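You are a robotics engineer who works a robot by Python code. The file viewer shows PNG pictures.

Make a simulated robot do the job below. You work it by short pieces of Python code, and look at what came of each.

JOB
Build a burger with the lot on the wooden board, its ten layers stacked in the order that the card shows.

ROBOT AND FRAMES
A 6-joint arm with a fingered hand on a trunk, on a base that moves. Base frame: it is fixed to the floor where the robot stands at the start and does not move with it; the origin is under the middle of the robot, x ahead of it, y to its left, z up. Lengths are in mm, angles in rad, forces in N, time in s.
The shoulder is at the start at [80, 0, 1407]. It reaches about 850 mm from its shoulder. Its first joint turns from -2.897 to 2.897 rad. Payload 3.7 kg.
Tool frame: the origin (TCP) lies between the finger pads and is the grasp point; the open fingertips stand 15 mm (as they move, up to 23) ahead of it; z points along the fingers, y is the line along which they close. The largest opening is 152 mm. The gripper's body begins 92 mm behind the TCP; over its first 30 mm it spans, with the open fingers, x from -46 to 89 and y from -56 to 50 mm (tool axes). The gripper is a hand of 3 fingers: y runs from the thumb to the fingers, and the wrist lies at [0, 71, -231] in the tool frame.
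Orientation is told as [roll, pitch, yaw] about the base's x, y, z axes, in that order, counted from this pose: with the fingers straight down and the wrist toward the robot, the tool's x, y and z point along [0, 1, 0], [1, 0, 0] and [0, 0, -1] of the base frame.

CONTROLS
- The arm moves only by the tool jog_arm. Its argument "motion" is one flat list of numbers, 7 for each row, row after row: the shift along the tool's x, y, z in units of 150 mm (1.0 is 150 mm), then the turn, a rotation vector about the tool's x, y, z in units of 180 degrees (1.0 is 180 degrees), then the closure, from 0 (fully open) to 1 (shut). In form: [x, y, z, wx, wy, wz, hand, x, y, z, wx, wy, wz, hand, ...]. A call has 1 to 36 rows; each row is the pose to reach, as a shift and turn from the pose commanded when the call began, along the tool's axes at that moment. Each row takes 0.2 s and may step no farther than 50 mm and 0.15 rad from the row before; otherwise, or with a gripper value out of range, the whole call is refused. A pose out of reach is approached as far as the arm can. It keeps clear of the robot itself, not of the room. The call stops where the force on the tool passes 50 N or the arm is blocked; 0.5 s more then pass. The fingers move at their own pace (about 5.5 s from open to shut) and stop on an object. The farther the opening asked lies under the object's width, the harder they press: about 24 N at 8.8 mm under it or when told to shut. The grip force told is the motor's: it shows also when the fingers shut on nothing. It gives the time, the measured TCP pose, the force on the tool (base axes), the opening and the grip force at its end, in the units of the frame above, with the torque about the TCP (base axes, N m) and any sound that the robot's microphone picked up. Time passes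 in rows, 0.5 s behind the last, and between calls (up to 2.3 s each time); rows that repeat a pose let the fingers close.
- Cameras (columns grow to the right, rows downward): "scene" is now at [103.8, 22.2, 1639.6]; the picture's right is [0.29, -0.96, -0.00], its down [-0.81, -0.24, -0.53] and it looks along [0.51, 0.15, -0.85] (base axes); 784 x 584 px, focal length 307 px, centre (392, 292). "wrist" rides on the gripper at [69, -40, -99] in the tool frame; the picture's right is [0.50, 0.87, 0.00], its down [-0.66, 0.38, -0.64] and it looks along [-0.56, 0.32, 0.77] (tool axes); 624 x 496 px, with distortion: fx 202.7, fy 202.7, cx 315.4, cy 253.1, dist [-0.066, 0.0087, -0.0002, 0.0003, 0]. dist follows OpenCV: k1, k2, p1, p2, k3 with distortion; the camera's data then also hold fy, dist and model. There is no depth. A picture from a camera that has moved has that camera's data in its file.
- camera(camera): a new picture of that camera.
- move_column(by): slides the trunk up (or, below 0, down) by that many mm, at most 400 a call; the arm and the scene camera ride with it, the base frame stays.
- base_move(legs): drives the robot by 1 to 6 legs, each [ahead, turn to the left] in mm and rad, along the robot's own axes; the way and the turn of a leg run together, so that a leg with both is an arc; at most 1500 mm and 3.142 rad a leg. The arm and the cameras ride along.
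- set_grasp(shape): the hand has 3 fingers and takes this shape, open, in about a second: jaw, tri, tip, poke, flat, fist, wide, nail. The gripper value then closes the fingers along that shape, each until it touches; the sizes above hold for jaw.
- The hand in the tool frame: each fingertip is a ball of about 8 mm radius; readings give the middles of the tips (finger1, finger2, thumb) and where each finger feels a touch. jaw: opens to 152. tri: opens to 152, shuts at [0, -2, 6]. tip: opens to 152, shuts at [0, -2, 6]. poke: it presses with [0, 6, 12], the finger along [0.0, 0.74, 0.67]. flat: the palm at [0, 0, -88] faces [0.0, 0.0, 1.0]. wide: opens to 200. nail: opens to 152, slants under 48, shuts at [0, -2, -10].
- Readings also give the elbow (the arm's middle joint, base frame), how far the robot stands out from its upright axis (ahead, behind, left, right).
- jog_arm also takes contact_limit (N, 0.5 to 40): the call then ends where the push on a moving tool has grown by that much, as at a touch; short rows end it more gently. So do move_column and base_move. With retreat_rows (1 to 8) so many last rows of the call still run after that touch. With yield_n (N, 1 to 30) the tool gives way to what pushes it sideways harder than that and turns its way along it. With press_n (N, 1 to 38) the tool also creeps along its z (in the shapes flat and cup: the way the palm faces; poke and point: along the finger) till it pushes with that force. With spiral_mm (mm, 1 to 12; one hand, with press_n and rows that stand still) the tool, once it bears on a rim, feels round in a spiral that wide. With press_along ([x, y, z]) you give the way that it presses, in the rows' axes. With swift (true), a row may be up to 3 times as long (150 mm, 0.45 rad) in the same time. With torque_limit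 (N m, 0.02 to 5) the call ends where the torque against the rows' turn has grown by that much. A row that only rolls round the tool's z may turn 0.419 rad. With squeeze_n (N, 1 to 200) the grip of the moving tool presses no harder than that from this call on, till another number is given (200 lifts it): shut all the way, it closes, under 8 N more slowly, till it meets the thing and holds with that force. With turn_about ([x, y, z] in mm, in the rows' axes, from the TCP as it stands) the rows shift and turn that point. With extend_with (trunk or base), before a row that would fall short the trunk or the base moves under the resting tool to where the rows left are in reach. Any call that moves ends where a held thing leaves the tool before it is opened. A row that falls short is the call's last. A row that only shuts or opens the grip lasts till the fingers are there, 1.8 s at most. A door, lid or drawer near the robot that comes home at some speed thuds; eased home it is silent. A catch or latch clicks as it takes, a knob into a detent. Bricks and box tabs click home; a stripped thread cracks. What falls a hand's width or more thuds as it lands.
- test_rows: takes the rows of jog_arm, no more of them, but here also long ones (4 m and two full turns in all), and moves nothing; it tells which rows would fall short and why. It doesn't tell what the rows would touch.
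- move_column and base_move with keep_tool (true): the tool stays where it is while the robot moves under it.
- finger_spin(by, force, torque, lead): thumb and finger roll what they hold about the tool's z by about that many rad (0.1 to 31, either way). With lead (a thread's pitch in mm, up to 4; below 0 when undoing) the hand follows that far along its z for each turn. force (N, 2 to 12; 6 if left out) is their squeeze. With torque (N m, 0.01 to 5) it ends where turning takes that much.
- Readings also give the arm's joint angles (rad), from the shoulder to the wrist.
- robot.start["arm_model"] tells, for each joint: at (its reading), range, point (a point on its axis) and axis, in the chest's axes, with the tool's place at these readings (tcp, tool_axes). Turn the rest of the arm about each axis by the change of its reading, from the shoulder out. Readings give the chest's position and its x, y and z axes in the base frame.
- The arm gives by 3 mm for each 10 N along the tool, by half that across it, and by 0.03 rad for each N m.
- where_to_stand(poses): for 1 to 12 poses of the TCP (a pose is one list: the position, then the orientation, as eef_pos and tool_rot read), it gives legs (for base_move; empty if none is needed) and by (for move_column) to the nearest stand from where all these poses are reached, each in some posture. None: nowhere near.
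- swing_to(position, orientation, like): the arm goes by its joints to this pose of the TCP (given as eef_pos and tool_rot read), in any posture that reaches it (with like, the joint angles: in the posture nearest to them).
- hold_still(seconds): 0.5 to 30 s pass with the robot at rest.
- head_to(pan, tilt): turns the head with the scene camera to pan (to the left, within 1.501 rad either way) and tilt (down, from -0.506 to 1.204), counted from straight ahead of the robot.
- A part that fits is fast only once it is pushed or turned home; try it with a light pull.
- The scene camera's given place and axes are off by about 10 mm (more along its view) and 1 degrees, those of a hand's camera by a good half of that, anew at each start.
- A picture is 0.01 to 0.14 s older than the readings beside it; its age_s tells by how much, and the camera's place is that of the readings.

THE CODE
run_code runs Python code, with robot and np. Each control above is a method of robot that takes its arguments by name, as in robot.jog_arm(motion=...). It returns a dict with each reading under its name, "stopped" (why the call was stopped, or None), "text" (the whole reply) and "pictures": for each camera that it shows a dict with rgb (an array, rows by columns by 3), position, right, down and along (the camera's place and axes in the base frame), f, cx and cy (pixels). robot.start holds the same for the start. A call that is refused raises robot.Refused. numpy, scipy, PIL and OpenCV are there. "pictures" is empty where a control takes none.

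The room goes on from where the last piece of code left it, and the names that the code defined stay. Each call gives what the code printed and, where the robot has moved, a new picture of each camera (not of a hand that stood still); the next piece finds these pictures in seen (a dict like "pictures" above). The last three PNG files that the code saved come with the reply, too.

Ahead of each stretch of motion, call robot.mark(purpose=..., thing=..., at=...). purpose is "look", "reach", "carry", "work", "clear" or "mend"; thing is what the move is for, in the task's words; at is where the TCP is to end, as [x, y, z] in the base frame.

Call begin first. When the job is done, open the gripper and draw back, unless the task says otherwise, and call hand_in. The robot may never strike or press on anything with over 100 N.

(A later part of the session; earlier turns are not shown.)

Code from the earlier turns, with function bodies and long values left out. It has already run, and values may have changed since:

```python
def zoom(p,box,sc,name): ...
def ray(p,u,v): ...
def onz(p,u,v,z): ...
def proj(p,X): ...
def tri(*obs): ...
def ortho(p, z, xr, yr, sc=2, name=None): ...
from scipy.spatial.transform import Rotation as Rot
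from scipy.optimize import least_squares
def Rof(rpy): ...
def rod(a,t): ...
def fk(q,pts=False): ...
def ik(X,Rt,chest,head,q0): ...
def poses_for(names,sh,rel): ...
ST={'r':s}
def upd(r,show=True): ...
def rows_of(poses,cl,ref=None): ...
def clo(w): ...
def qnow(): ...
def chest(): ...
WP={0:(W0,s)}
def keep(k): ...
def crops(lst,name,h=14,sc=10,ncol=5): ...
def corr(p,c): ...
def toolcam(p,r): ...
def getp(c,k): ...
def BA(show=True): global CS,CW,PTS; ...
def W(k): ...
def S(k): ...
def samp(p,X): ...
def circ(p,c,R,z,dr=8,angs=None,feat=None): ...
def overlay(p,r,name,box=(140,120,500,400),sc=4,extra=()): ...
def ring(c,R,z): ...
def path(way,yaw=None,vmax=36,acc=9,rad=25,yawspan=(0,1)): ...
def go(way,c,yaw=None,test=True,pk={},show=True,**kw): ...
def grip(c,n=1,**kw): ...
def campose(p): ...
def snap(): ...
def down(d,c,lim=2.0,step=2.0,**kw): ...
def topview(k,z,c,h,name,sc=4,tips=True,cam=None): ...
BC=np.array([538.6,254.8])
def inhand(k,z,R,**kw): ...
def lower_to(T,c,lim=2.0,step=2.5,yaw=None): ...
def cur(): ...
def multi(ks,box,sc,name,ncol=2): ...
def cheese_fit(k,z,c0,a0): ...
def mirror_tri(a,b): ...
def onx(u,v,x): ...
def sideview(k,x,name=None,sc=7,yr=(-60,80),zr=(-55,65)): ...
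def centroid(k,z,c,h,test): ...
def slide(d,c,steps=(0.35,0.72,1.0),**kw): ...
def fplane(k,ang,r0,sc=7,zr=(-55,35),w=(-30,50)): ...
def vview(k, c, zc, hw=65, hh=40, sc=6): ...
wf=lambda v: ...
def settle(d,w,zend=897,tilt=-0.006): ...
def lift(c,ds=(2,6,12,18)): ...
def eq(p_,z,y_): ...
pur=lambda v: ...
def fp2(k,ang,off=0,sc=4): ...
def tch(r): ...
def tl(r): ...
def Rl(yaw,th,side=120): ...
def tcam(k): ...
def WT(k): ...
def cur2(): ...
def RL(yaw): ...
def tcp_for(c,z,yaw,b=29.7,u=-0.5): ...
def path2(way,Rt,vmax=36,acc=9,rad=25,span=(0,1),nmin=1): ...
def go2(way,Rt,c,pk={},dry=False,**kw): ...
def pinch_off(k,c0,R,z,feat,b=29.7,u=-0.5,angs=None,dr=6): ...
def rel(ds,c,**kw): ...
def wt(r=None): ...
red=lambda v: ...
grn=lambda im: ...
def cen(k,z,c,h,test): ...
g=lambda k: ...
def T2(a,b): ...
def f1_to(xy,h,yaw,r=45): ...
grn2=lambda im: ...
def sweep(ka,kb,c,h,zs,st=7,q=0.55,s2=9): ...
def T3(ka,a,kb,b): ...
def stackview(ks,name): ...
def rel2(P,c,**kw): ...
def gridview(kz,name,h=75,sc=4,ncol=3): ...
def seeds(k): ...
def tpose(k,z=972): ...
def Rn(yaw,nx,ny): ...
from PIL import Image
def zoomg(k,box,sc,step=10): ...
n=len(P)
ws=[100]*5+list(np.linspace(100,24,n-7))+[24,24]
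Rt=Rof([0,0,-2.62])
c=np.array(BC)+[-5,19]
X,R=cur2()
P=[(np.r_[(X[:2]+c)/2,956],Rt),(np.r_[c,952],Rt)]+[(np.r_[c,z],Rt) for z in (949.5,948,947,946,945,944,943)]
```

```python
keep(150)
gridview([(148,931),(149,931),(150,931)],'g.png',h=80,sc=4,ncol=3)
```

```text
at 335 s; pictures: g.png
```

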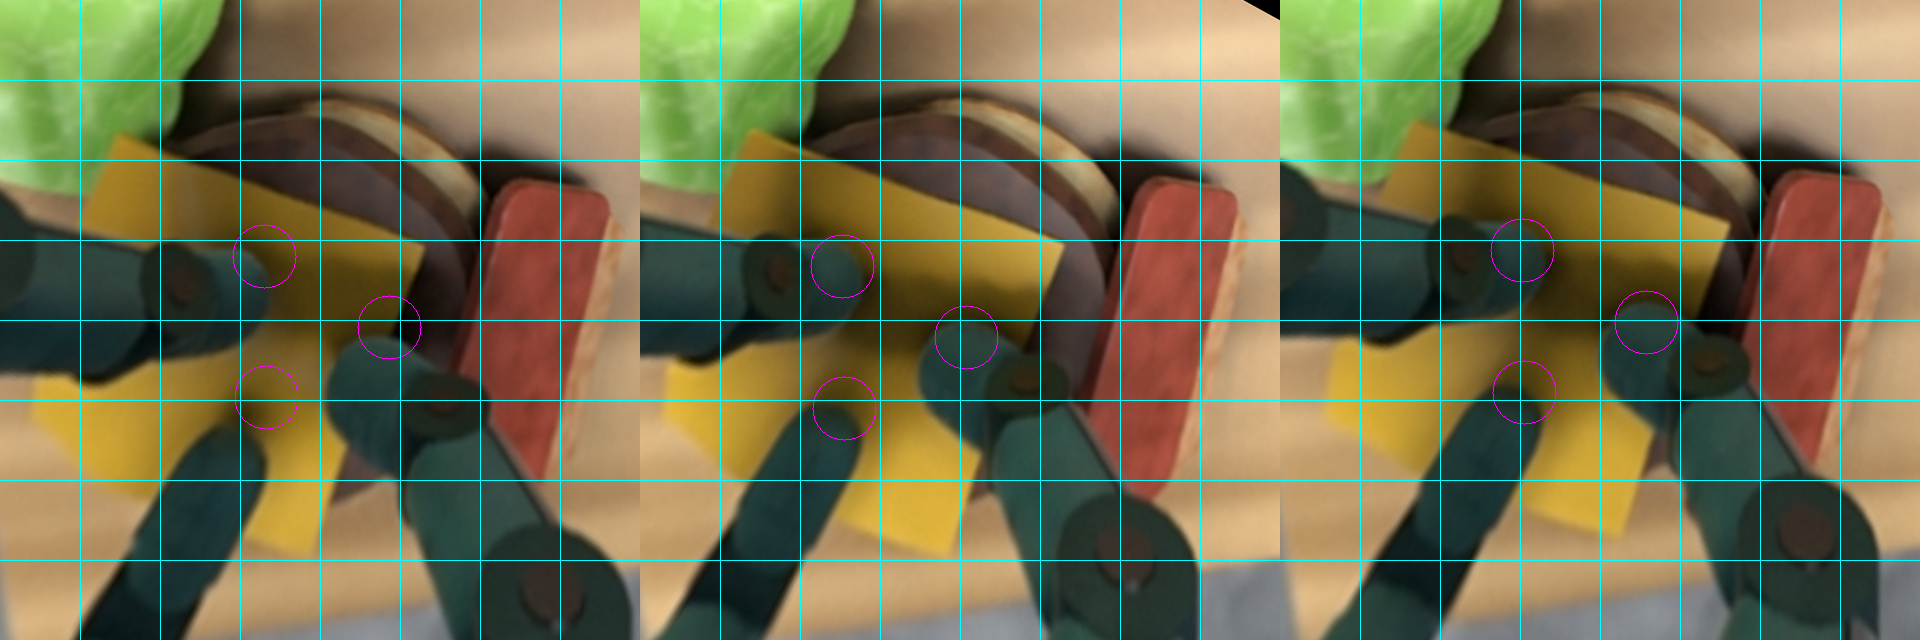

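```python
r=rel([np.array([2.5,-16,0])*s for s in (0.1,0.3,0.5,0.7,0.9,1)],clo(24),press_n=1.3)
robot.mark(purpose='mend',thing='bacon',at=[530,200,975])
X,R=cur2()
P=path2([X+[0,0,22],[530,205,980]],Rof([0,0,-2.4]),vmax=12,acc=4)
n=len(P);print(n)
r=rel2(P,[clo(w) for w in [24,24]+list(np.linspace(34,80,n-2))]);wt()
```

```text
{'t': 336.9, 'stopped': None, 'eef_pos': [540.3, 248.6, 946.8], 'tool_rot': [-0.003, 0.002, -2.622], 'ft_force': [-0.2, 0.2, 0.8], 'torque': [0.01, 0.03, -0.01], 'width': 24.1, 'grip_force': 0.0, 'fingertips': [[18.2, 10.4, 6.4], [-17.7, 10.6, 6.8], [-0.5, -20.3, 6.6]], 'joint angles': [1.407, -0.045, 0.0, 2.192, 0.377, -1.541, 2.648], 'chest position': [202.2, 156.5, 1407.6]}
   ["joints allow a turn about the tool's z of: [0.349, -0.873]"]
  at [539.8 248.2 946.9]
   336.9 jaw w24 g0.0 z946.8 F0.8 | r21.0 z6.4 | r20.6 z6.8 | r20.3 z6.6
8
{'t': 339.3, 'stopped': None, 'eef_pos': [530.6, 206.2, 981.2], 'tool_rot': [0.004, 0.002, -2.402], 'ft_force': [-0.8, -0.2, -0.7], 'torque': [0.01, -0.01, -0.03], 'width': 77.3, 'grip_force': 0.0, 'fingertips': [[41.3, 23.1, 5.4], [-40.9, 23.4, 6.9], [-0.9, -47.8, 6.0]], 'joint angles': [1.609, 0.033, 0.0, 2.25, 0.6, -1.817, 2.41], 'chest position': [202.3, 156.3, 1407.6]}
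   ["joints allow a turn about the tool's z of: [0.698, -0.349]"]
  at [530.6 205.8 981.1]
   339.3 jaw w77 g0.0 z981.2 F-0.7 | r47.3 z5.4 | r47.1 z6.9 | r47.8 z6.0
   mid [541.3 159.8 975.8] touch None
   mid [485.7 220.3 974. ] touch None
   mid [565.3 238.7 975.2] touch None
at 339 s; pictures: scene, wrist
```

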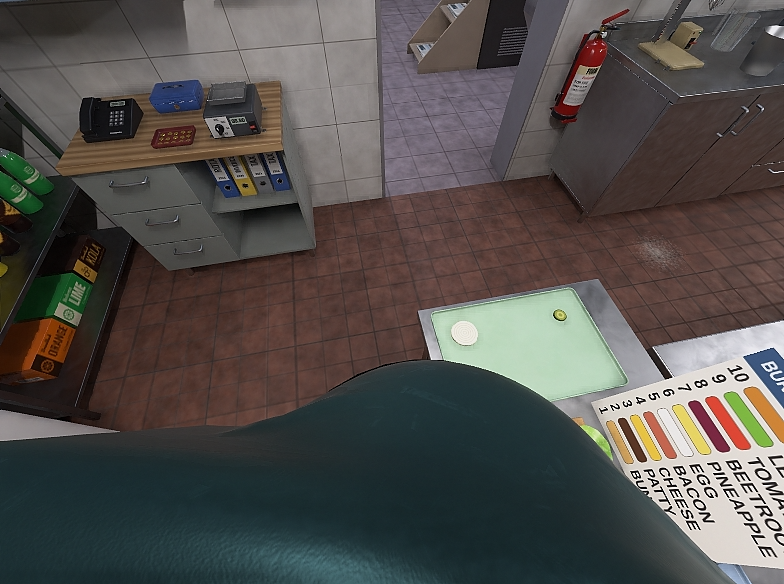

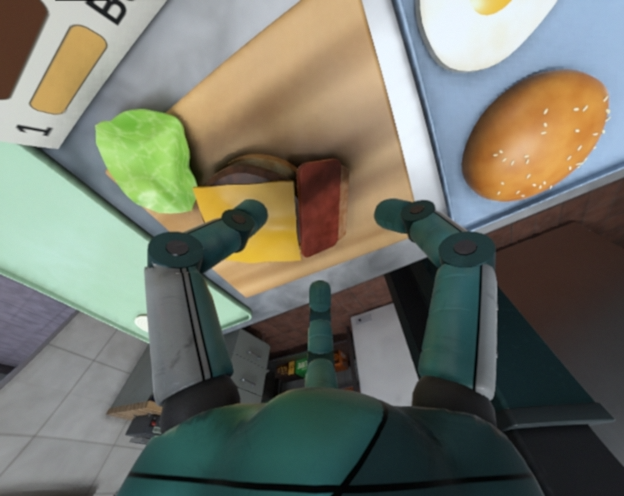

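```python
keep(151)
Image.fromarray(zoomg(151,(180,135,380,285),9)).save('m.png')
gridview([(150,931),(151,931)],'g.png',h=100,sc=4,ncol=2)
Image.fromarray(np.hstack([zoomg(147,(215,320,335,420),8),zoomg(149,(340,120,460,220),8)])).save('m2.png')
```

```text
at 339 s; pictures: m.png, g.png, m2.png
```

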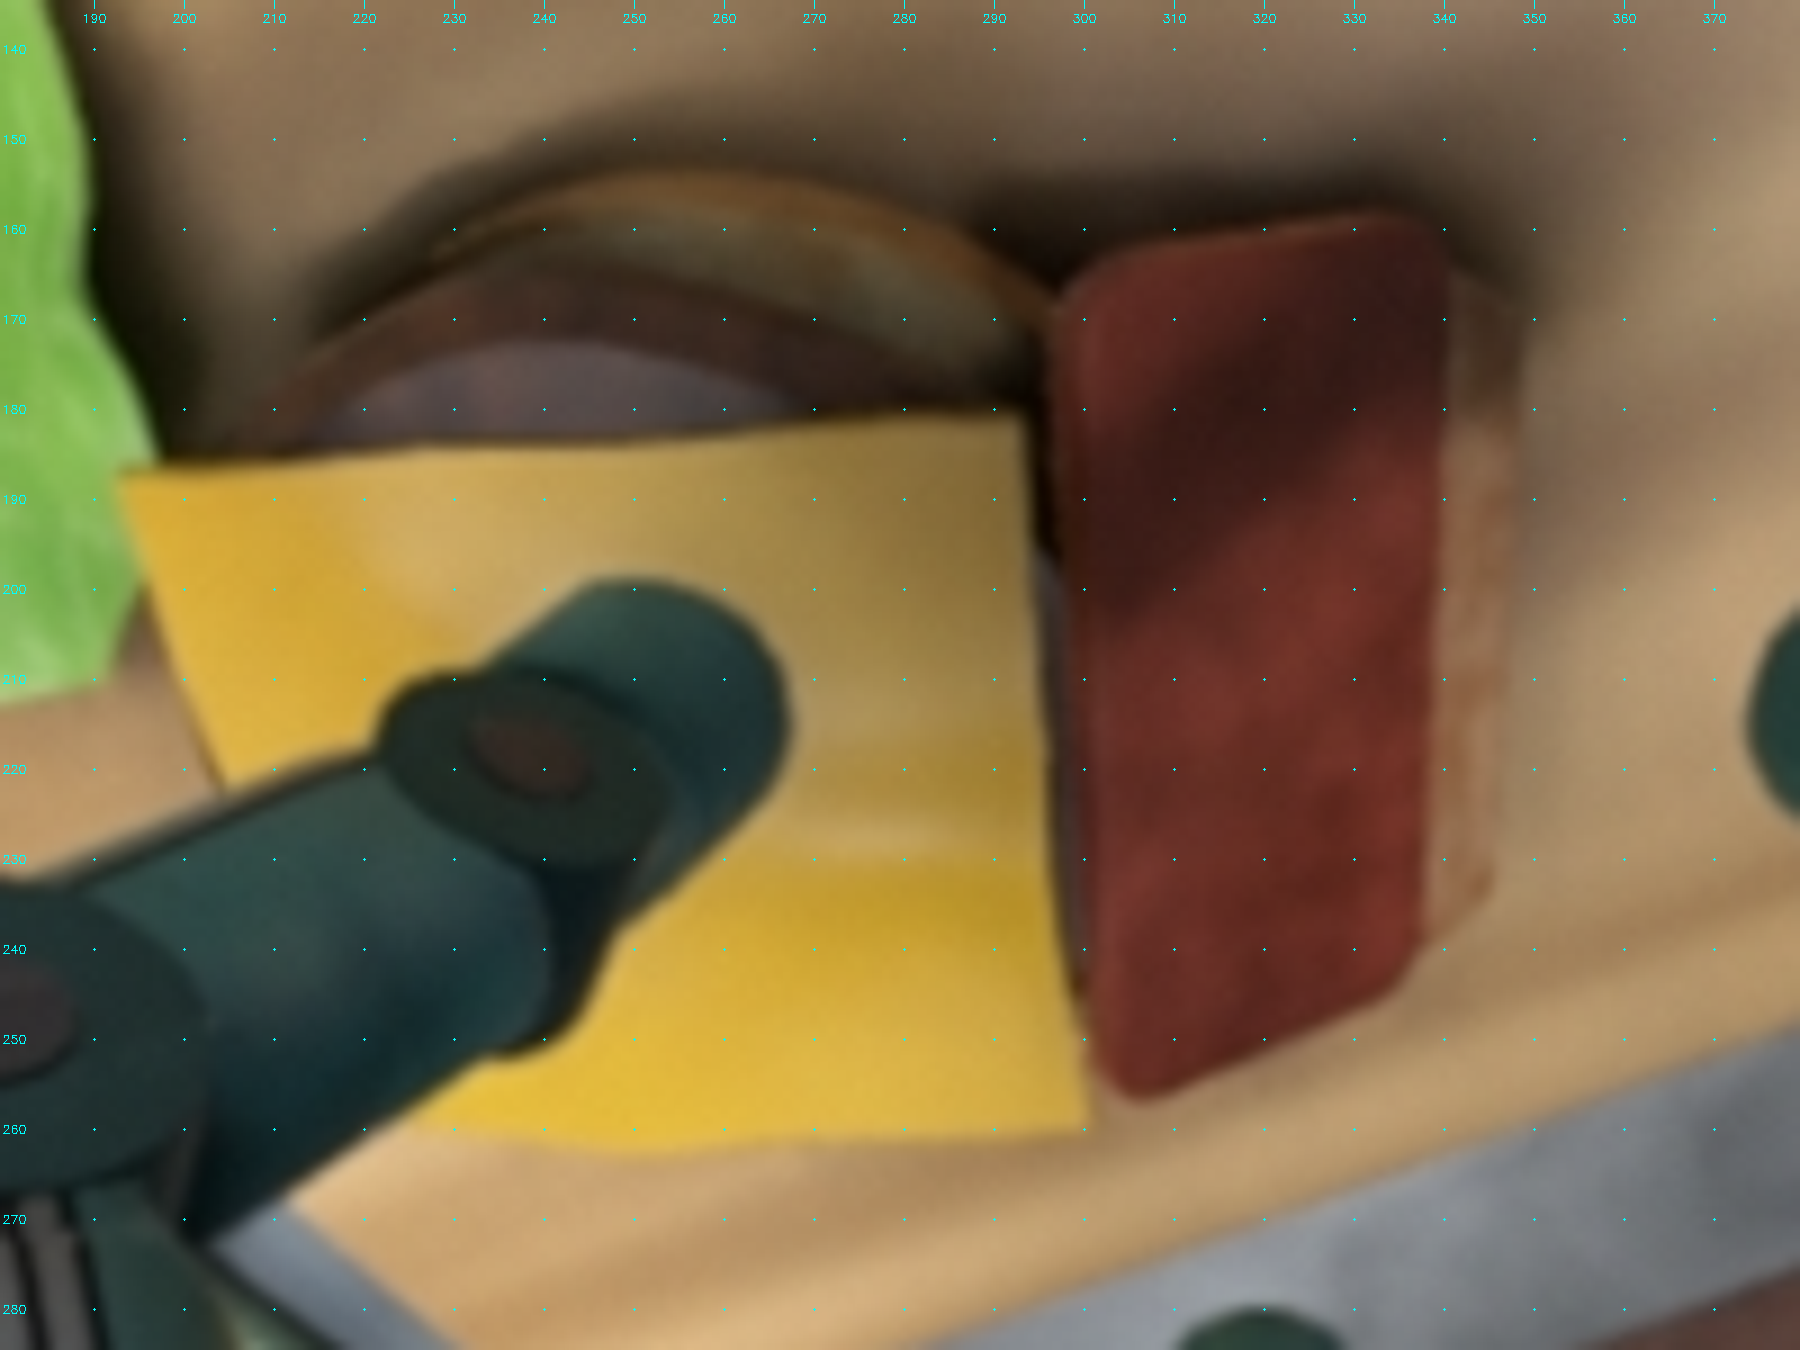

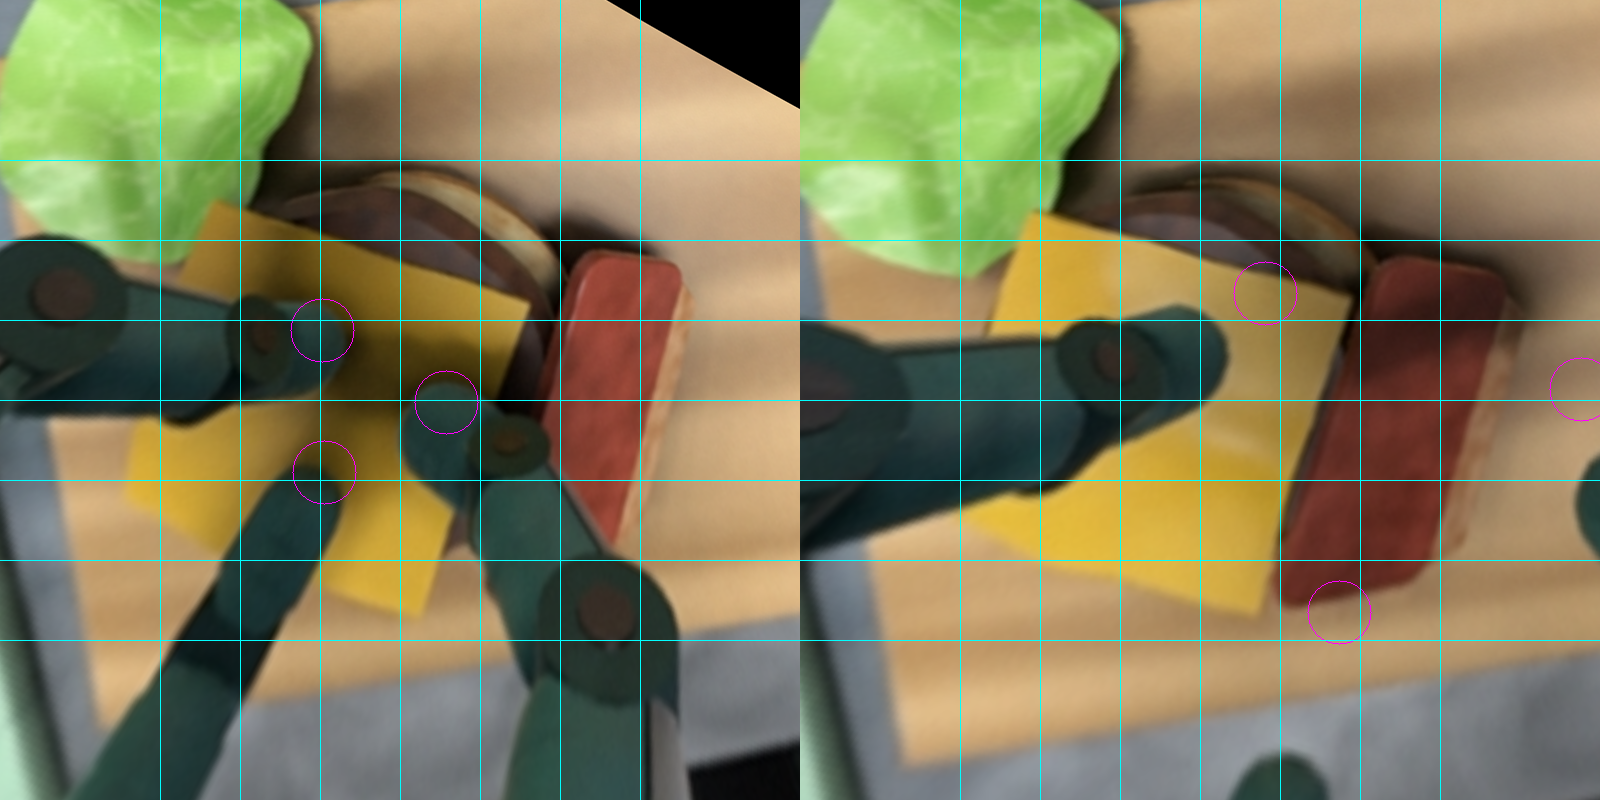

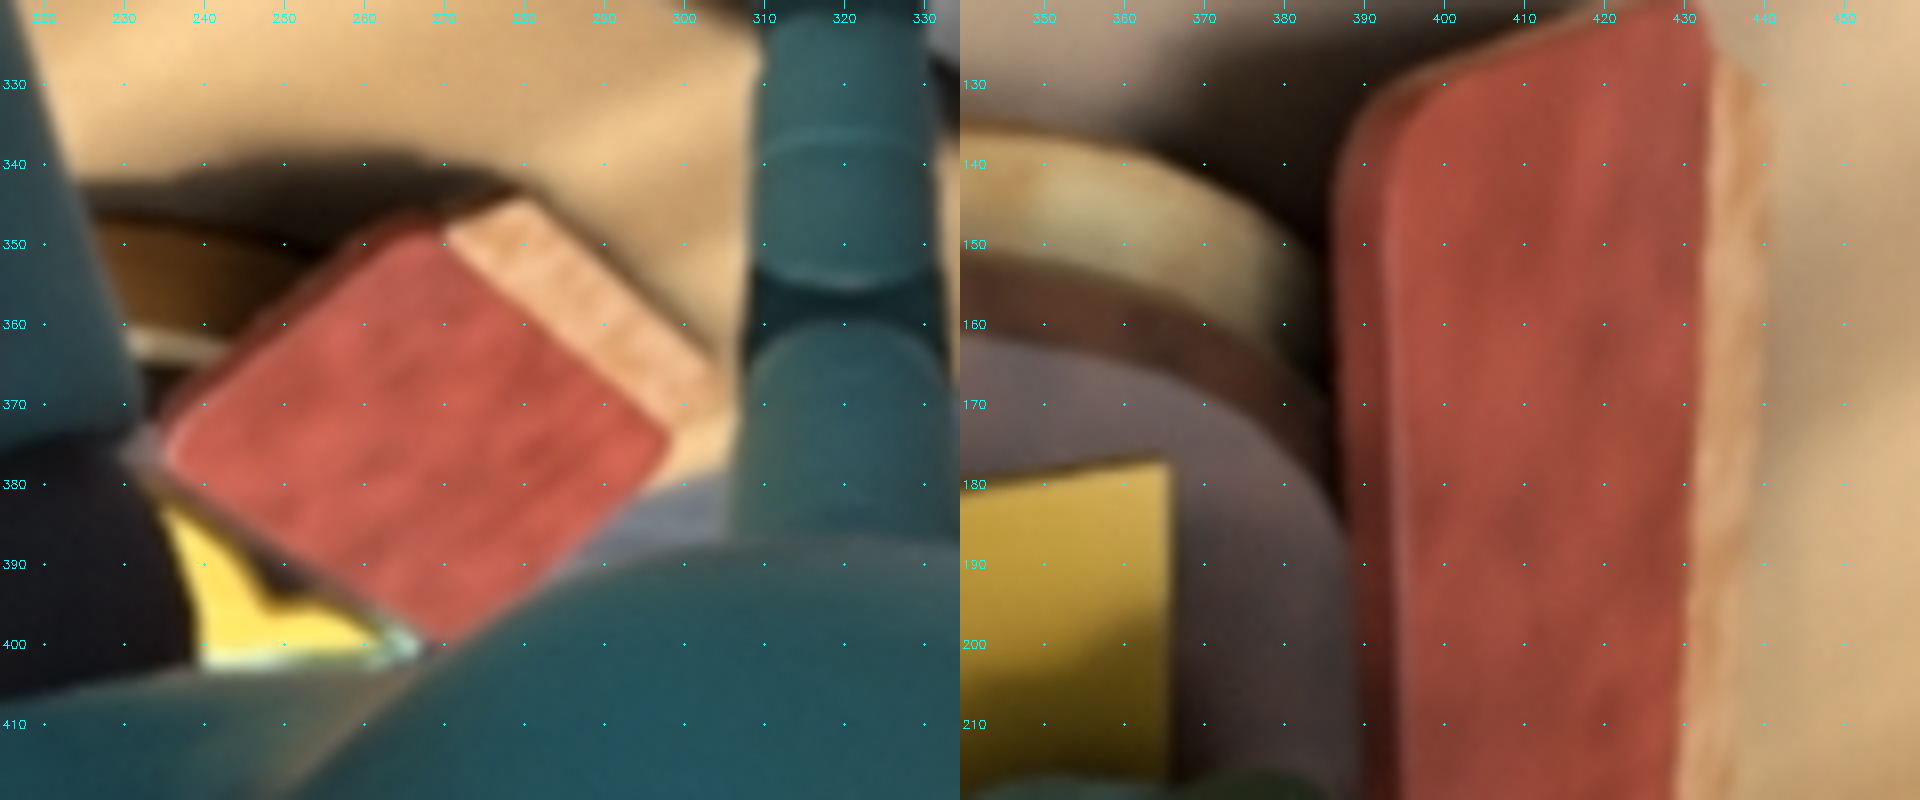

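```python
obs=[(151,'t',[(300,180),(301,220),(301,245)]),(151,'f',[(310,162.3),(325,160)]),(151,'b',[(340,180),(339,210),(338,230)]),(151,'r',[(315,253.5),(328,247.5)]),
(147,'f',[(245,366.5),(258,354)]),(147,'t',[(245,383),(260,394)]),(147,'r',[(280,392),(292,381)]),(147,'b',[(276,354),(292,367.5)]),
(148,'t',[(365.5,162),(370,210)]),(148,'f',[(380,140.5),(392,136)]),(148,'b',[(406,160),(407,220)]),(149,'t',[(393,150),(394.5,200)]),(149,'b',[(433,140),(430,200)])]
def res(x):
    Rb=Rot.from_euler('ZX',x[3:5]).as_matrix();out=[]
    for k,e,pts in obs:
        for p in pts:
            o,d=ray(WT(k),*p);n=Rb[:,2];Q=o+d*((x[:3]-o)@n)/(d@n);q=Rb.T@(Q-x[:3])
            out.append({'t':q[1]-x[6]/2,'b':q[1]+x[6]/2,'f':q[0]-x[5]/2,'r':q[0]+x[5]/2}[e]*(0.5 if k==147 else 1))
    return out
o=least_squares(res,[530,200,922,-0.27,0.77,90,46]);print(o.x.round(2),np.round(o.fun,1));BP=o.x
Rb=Rot.from_euler('ZX',BP[3:5]).as_matrix()
print('low edge bottom',BP[:3]+Rb@[0,-35,-5],'top',BP[:3]+Rb@[0,23,0],'com',BP[:3]+Rb@[0,-5,-2.5])
print(T3(151,(293,180.3),151,(293,180.3)) if 0 else '')
for k in (148,149,150,151): print(k,circ(WT(k),BC,50,915,dr=6,angs=np.arange(-45,8,2)))
gridview([(149,928.7),(149,915),(151,915)],'g.png',h=80,sc=4,ncol=3)
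print([(k,campose(WP[k][0])[0].round(0).tolist()) for k in WP if k<20])
```

```text
[ 5.2834e+02  2.0362e+02  9.2454e+02 -2.8000e-01  6.5000e-01  8.7550e+01
  4.3180e+01] [-0.9  1.4  3.9  0.6 -0.4  1.4  1.2  1.4 -0.3 -1.1  0.5  1.5 -0.8  0.3
  1.4  1.4 -1.  -1.4 -1.7 -1.3 -0.2 -1.  -0.4 -3.4 -0.5 -0.7  1.9 -1. ]
low edge bottom [521.46815503 179.71295816 899.41084883] top [533.40412831 221.23407229 938.43045446] com [527.65632103 201.23944292 919.52470116]

148 (array([557.8, 245.5,  28.2]), 0.39)
149 (array([511.3, 273.7,  82.4]), 0.14)
150 (array([560.3, 244.3,  26.9]), 0.45)
151 (array([509.9, 274.9,  86.6]), 0.4)
[(0, [542.0, -145.0, 924.0]), (1, [458.0, -172.0, 1007.0]), (2, [660.0, 51.0, 1006.0]), (3, [658.0, 47.0, 899.0]), (4, [658.0, 46.0, 902.0]), (5, [540.0, 251.0, 914.0]), (6, [539.0, 252.0, 913.0]), (7, [539.0, 252.0, 912.0]), (8, [539.0, 253.0, 912.0]), (9, [687.0, -83.0, 924.0]), (10, [686.0, -81.0, 901.0]), (11, [540.0, 254.0, 942.0]), (12, [538.0, 254.0, 934.0]), (13, [407.0, 466.0, 929.0]), (14, [410.0, 466.0, 902.0]), (15, [410.0, 466.0, 904.0]), (16, [395.0, 468.0, 903.0]), (17, [393.0, 469.0, 901.0]), (18, [395.0, 470.0, 900.0]), (19, [400.0, 457.0, 901.0])]
at 339 s; pictures: g.png
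```

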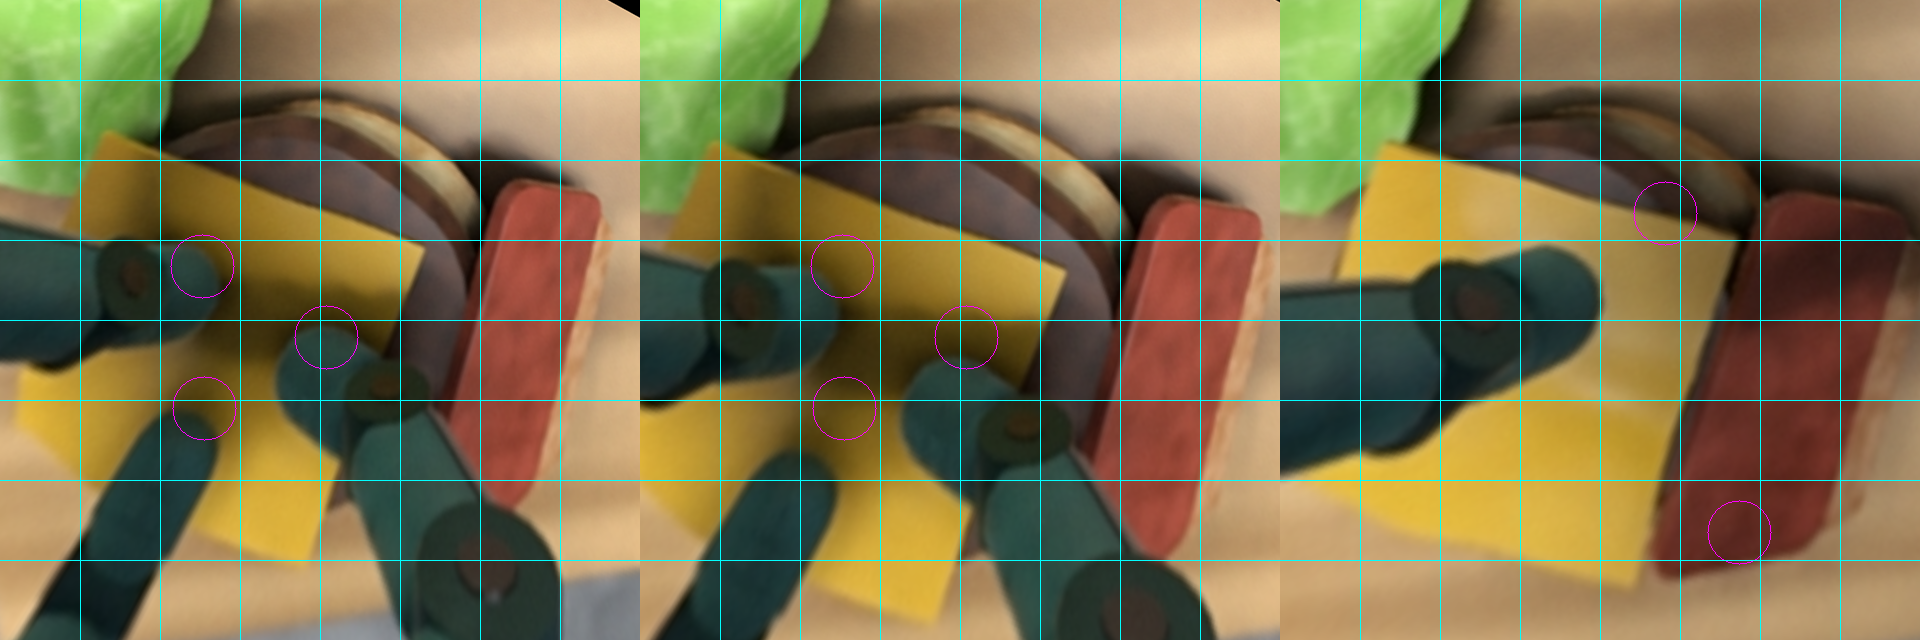

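```python
def trow(poses):
    return robot.test_rows(motion=rows_of(poses,0.3,ref=cur2()))['text'][:230]
mid=np.array([-51.8/2-0.3,(29.9-60.2)/2,6.3])  # chord middle in tool frame
G=np.array([527.7,201.2,920.0])
Rg=Rl(-2.9,-0.06,-120);Xg=G-Rg@mid;print(Xg,Xg+Rg@[55,32,15.5])
print(trow([(Xg+[0,0,25],Rg),(Xg,Rg)]))
AX=np.array(BC)+[0,5]
for yaw in (-2.9,-2.7,-2.5,-2.3):
  for th in (0.45,0.6):
    Rp=Rl(yaw,th,-120);Xp=np.r_[AX,937]-Rp@mid
    print(yaw,th,Xp.round(0),trow([(Xg,Rg),(Xg+[0,0,45],Rg),(Xp+[0,0,20],Rp),(Xp,Rp)]))
```

```text
[519.16834373 171.82572706 924.47386081] [501.54690758 111.76975696 905.18615892]
every row is in reach
fingertips at the last pose, as now bent (base frame): [[506.0, 126.0, 914.0], [486.0, 206.0, 918.0], [566.0, 183.0, 918.0]]
-2.9 0.45 [532. 236. 956.] every row is in reach
fingertips at the last pose, as now bent (base frame): [[519.0, 192.0, 970.0], [497.0, 265.0, 938.0], [577.0, 243.0, 938.0]]
-2.9 0.6 [533. 239. 959.] every row is in reach
fingertips at the last pose, as now bent (base frame): [[520.0, 198.0, 980.0], [497.0, 265.0, 939.0], [577.0, 243.0, 939.0]]
-2.7 0.45 [537. 235. 956.] every row is in reach
fingertips at the last pose, as now bent (base frame): [[532.0, 190.0, 970.0], [497.0, 256.0, 938.0], [579.0, 251.0, 938.0]]
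-2.7 0.6 [537. 238. 959.] every row is in reach
fingertips at the last pose, as now bent (base frame): [[533.0, 196.0, 980.0], [497.0, 257.0, 939.0], [579.0, 251.0, 939.0]]
-2.5 0.45 [541. 235. 956.] every row is in reach
fingertips at the last pose, as now bent (base frame): [[547.0, 190.0, 970.0], [498.0, 248.0, 938.0], [580.0, 259.0, 938.0]]
-2.5 0.6 [541. 239. 959.] every row is in reach
fingertips at the last pose, as now bent (base frame): [[546.0, 196.0, 980.0], [498.0, 248.0, 939.0], [580.0, 259.0, 939.0]]
-2.3 0.45 [546. 237. 956.] every row is in reach
fingertips at the last pose, as now bent (base frame): [[560.0, 193.0, 970.0], [501.0, 240.0, 938.0], [579.0, 267.0, 938.0]]
-2.3 0.6 [545. 239. 959.] every row is in reach
fingertips at the last pose, as now bent (base frame): [[558.0, 198.0, 980.0], [501.0, 241.0, 939.0], [579.0, 268.0, 939.0]]
at 339 s; pictures: scene, wrist
```

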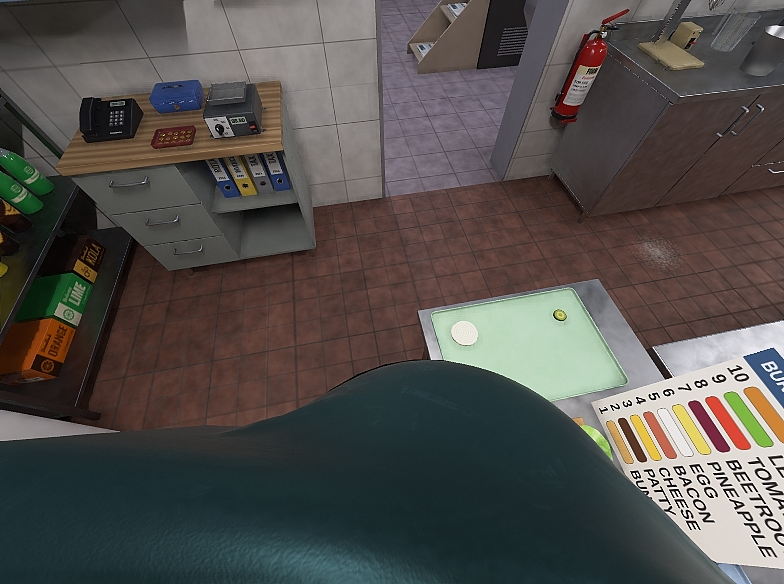

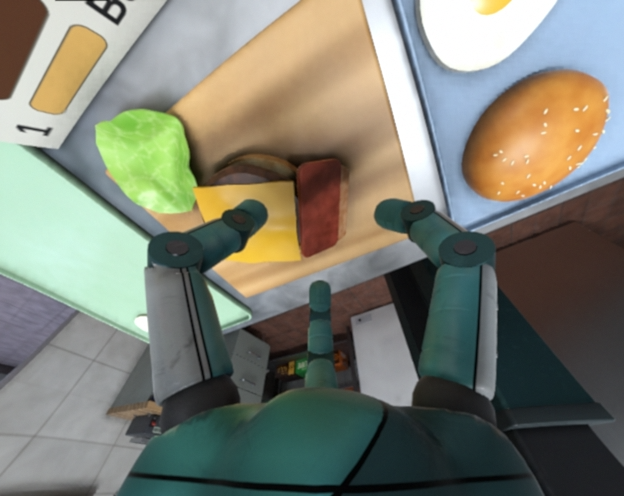

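```python
robot.mark(purpose='mend',thing='bacon',at=Xg.tolist())
P=path2([Xg+[0,0,42],Xg],Rg,vmax=9,acc=3,rad=15,span=(0,0.6))
print(len(P))
r=rel2(P,clo(122));wt()
WP[152]=(snap(),ST['r'])
Image.fromarray(zoomg(152,(170,120,400,330),8)).save('m.png')
```

```text
11
{'t': 341.8, 'stopped': None, 'eef_pos': [520.0, 171.9, 922.9], 'tool_rot': [-0.054, 0.032, -2.897], 'ft_force': [0.3, -0.5, -0.1], 'torque': [0.01, -0.01, -0.02], 'width': 121.8, 'grip_force': 0.1, 'fingertips': [[60.6, 34.2, 6.9], [-60.3, 34.1, 6.4], [0.1, -69.3, 5.8]], 'joint angles': [1.716, -0.119, 0.0, 2.161, 0.447, -1.45, 2.608], 'chest position': [202.3, 156.3, 1407.6]}
   ["joints allow a turn about the tool's z of: [0.349, -0.873]"]
  at [519.3 171.3 923. ]
   341.8 jaw w122 g0.1 z922.9 F-0.1 | r69.6 z6.9 | r69.3 z6.4 | r69.3 z5.8
   mid [500.9 104.7 911.7] touch None
   mid [471.7 221.8 918.8] touch None
   mid [586.6 188.2 919.4] touch None
at 342 s; pictures: scene, wrist, m.png
```

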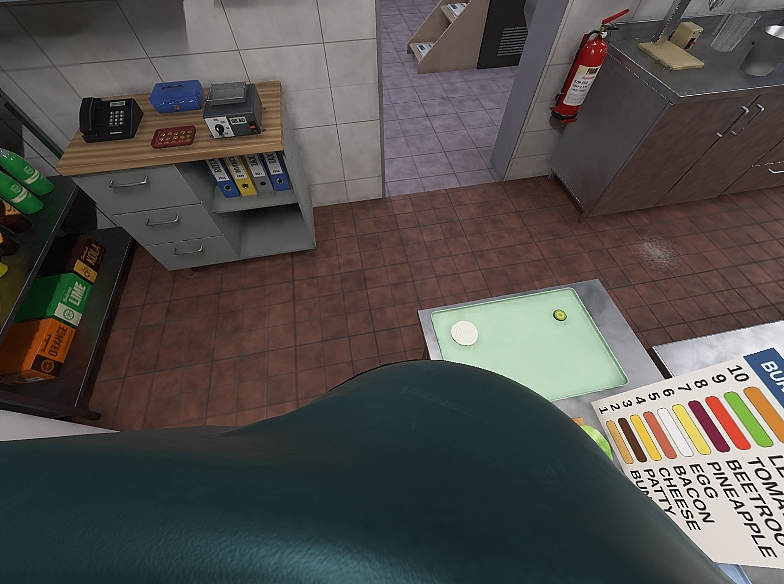

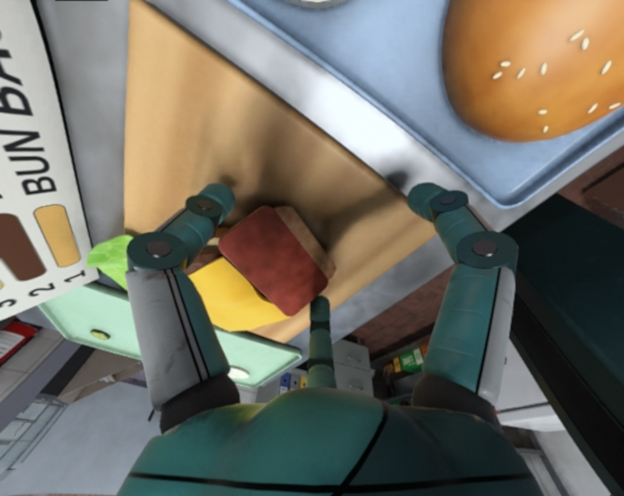

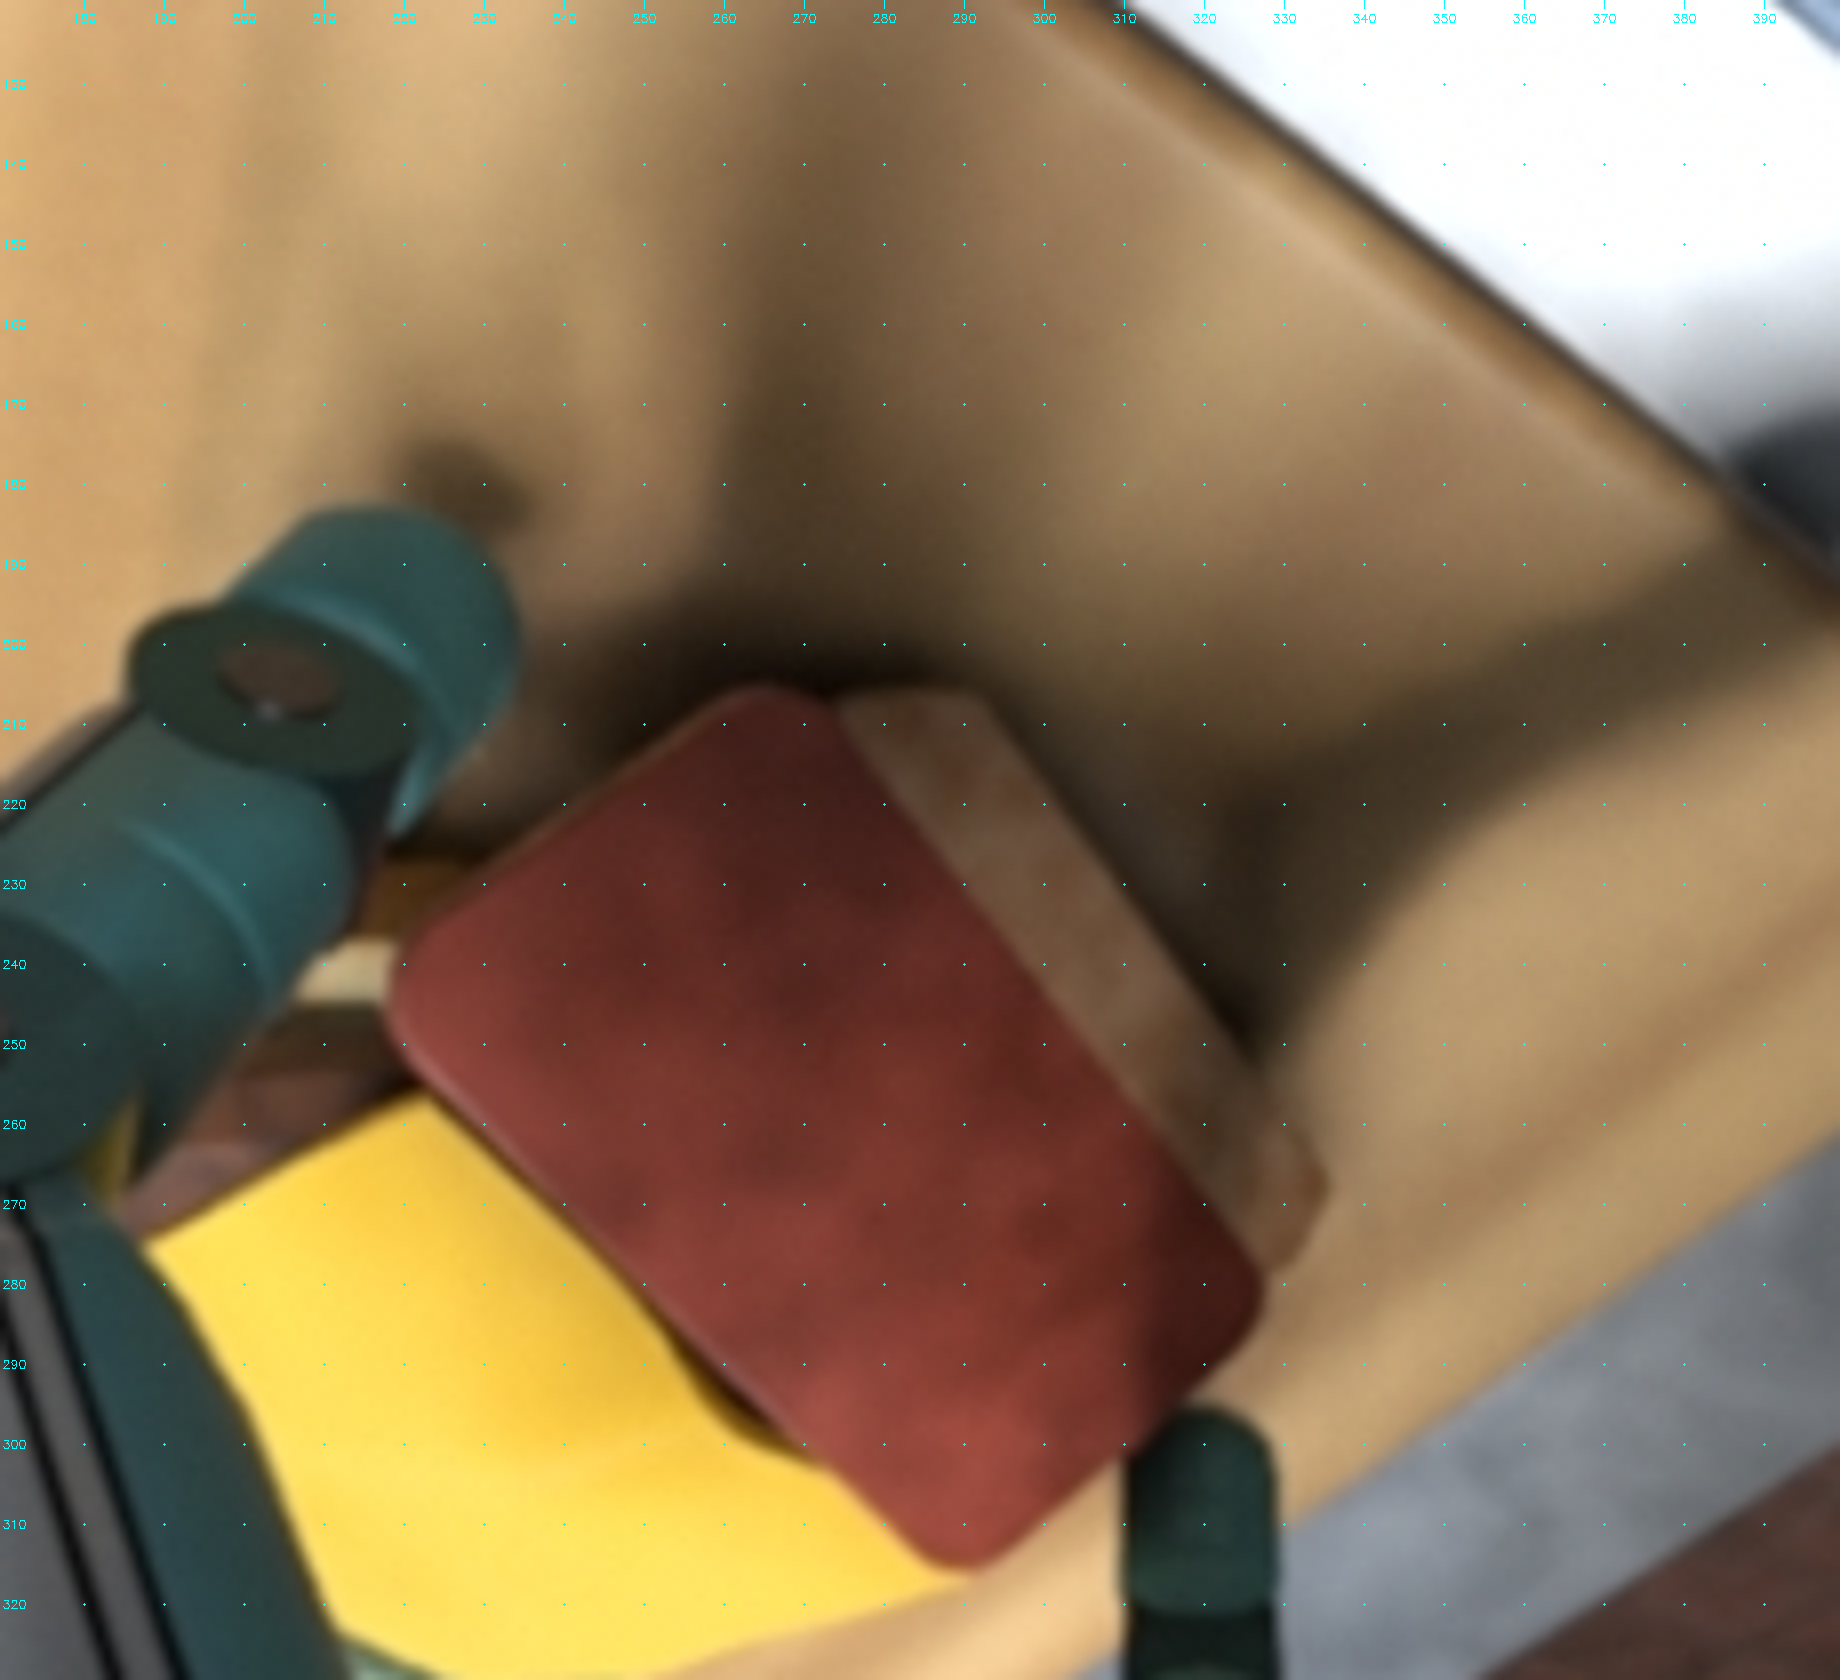

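```python
obs0=obs
obs=[(152,'f',[(232,228.5),(255,210.5)]),(152,'t',[(230,260),(250,281),(280,310.5)]),(152,'r',[(300,309.5),(321,292)]),(152,'b',[(282,221),(300,243),(320,268.5)])]
def res2(x): return res(np.r_[x,90,45.5])+[(x[2]-924.5)*0.3]
o=least_squares(res2,BP[:5]);print(o.x.round(2),np.round(o.fun,1))
obs=obs+[q for q in obs0 if q[0]!=147]
o2=least_squares(res,BP);print(o2.x.round(2),np.round(o2.fun,1))
X,R=campose(WP[152][0])
for x in (o.x,o2.x):
    Rb=Rot.from_euler('ZX',x[3:5]).as_matrix()
    for t in ([-51.8,29.9,6.3],[0,-60,6.3]): print((Rb.T@(X+R@np.array(t)-x[:3])).round(1))
```

```text
[ 5.2666e+02  2.0472e+02  9.2397e+02 -3.2000e-01  5.6000e-01] [ 0.   0.2 -1.5 -0.3  1.1 -0.2 -0.1  1.2  0.1 -0.7 -0.2]
[ 5.2768e+02  2.0383e+02  9.2482e+02 -2.9000e-01  6.5000e-01  8.8290e+01
  4.3520e+01] [-0.1 -0.7 -1.8 -0.1  2.   0.8 -1.6 -0.7 -1.1 -1.1 -0.9  1.2  3.5  1.
  0.1  1.8  1.3  1.4  0.8  0.  -1.5 -1.4  0.2 -0.5  0.1 -3.4 -0.2 -0.7
  2.6 -0.8]
[-49.8  -8.3  -1. ]
[53.8 -4.8 -3.2]
[-51.2  -7.1  -2.3]
[52.5 -6.5 -2.7]
at 342 s; pictures: none, as the robot has not moved
```

```python
r=rel([(-1.2,0.6,1.3)],clo(116),squeeze_n=4)
r=grip(clo(84),2,squeeze_n=4);print(tl(r));wt()
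WP[153]=(snap(),ST['r'])
if r['grip_force']>2.5 and r['width']>90:
    r=rel([(0,-0.5,2),(0,-1.5,6),(0,-2,12),(0,-2,17)],clo(84));wt()
WP[154]=(snap(),ST['r'])
multi([153,154],(170,130,410,330),4,'m.png',2)
```

```text
{'t': 342.5, 'stopped': None, 'eef_pos': [517.7, 172.0, 923.6], 'tool_rot': [-0.053, 0.034, -2.896], 'ft_force': [-0.3, -0.3, 0.2], 'torque': [0.0, 0.03, 0.02], 'width': 119.8, 'grip_force': 2.5, 'fingertips': [[57.3, 32.7, 6.8], [-58.5, 33.8, 5.8], [0.4, -65.9, 5.7]], 'joint angles': [1.717, -0.122, 0.0, 2.169, 0.449, -1.456, 2.608], 'chest position': [202.2, 156.3, 1407.6]}
   ["joints allow a turn about the tool's z of: [0.349, -0.873]"]
  at [518.  171.8 924. ]
   342.5 jaw w120 g2.5 z923.6 F0.2 | r66.0 z6.8 | r67.6 z5.8 | r65.9 z5.7
{'t': 343.8, 'stopped': None, 'eef_pos': [517.9, 172.0, 923.7], 'tool_rot': [-0.052, 0.036, -2.895], 'ft_force': [0.4, 0.3, 0.9], 'torque': [0.01, -0.05, 0.01], 'width': 94.7, 'grip_force': 4.3, 'fingertips': [[41.7, 24.5, 7.3], [-49.9, 28.8, 5.7], [-0.4, -58.2, 5.9]], 'joint angles': [1.717, -0.12, 0.0, 2.169, 0.449, -1.456, 2.608], 'chest position': [202.4, 156.3, 1407.6]}
   ['mean force: [0.08, -0.11, -0.01]', 'touch: [-, [-45.5, 22.8, 6.7], [-5.3, -54.7, 9.6]]', "joints allow a turn about the tool's z of: [0.349, -0.873]"]
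343.8 jaw w95 g4.3 z923.7 F0.9 | r48.4 z7.3 | r57.6 z5.7 (-6.8 3.0 1.0) | r58.2 z5.9 (-3.5 -4.9 3.7)
   mid [504.8 125.9 913.8] touch None
   mid [478.2 213.4 920.1] touch [485.1 210.7 919.1]
   mid [574.7 186.7 920.2] touch [570.1 190.8 916.7]
{'t': 345.1, 'stopped': None, 'eef_pos': [518.1, 169.5, 941.2], 'tool_rot': [-0.055, 0.032, -2.896], 'ft_force': [0.0, -0.5, -0.6], 'torque': [-0.02, -0.01, -0.01], 'width': 85.0, 'grip_force': 1.7, 'fingertips': [[38.2, 21.3, 5.3], [-45.4, 26.0, 5.4], [0.6, -54.0, 6.6]], 'joint angles': [1.724, -0.101, 0.0, 2.215, 0.45, -1.517, 2.63], 'chest position': [202.4, 156.3, 1407.6]}
   ['touch: [-, [-42.2, 19.5, 6.5], [-4.8, -57.7, 14.1]]', "joints allow a turn about the tool's z of: [0.349, -0.873]"]
  at [517.2 169.  941.5]
   345.1 jaw w85 g1.7 z941.2 F-0.6 | r43.7 z5.3 | r52.3 z5.4 (-6.0 4.0 1.1) | r54.0 z6.6 (3.7 -5.4 7.5)
   mid [505.9 127.1 933.4] touch None
   mid [481.  207.  937.7] touch [488.1 205.5 936.7]
   mid [569.8 181.8 936.7] touch [572.2 188.4 929.6]
at 345 s; pictures: scene, wrist, m.png
```

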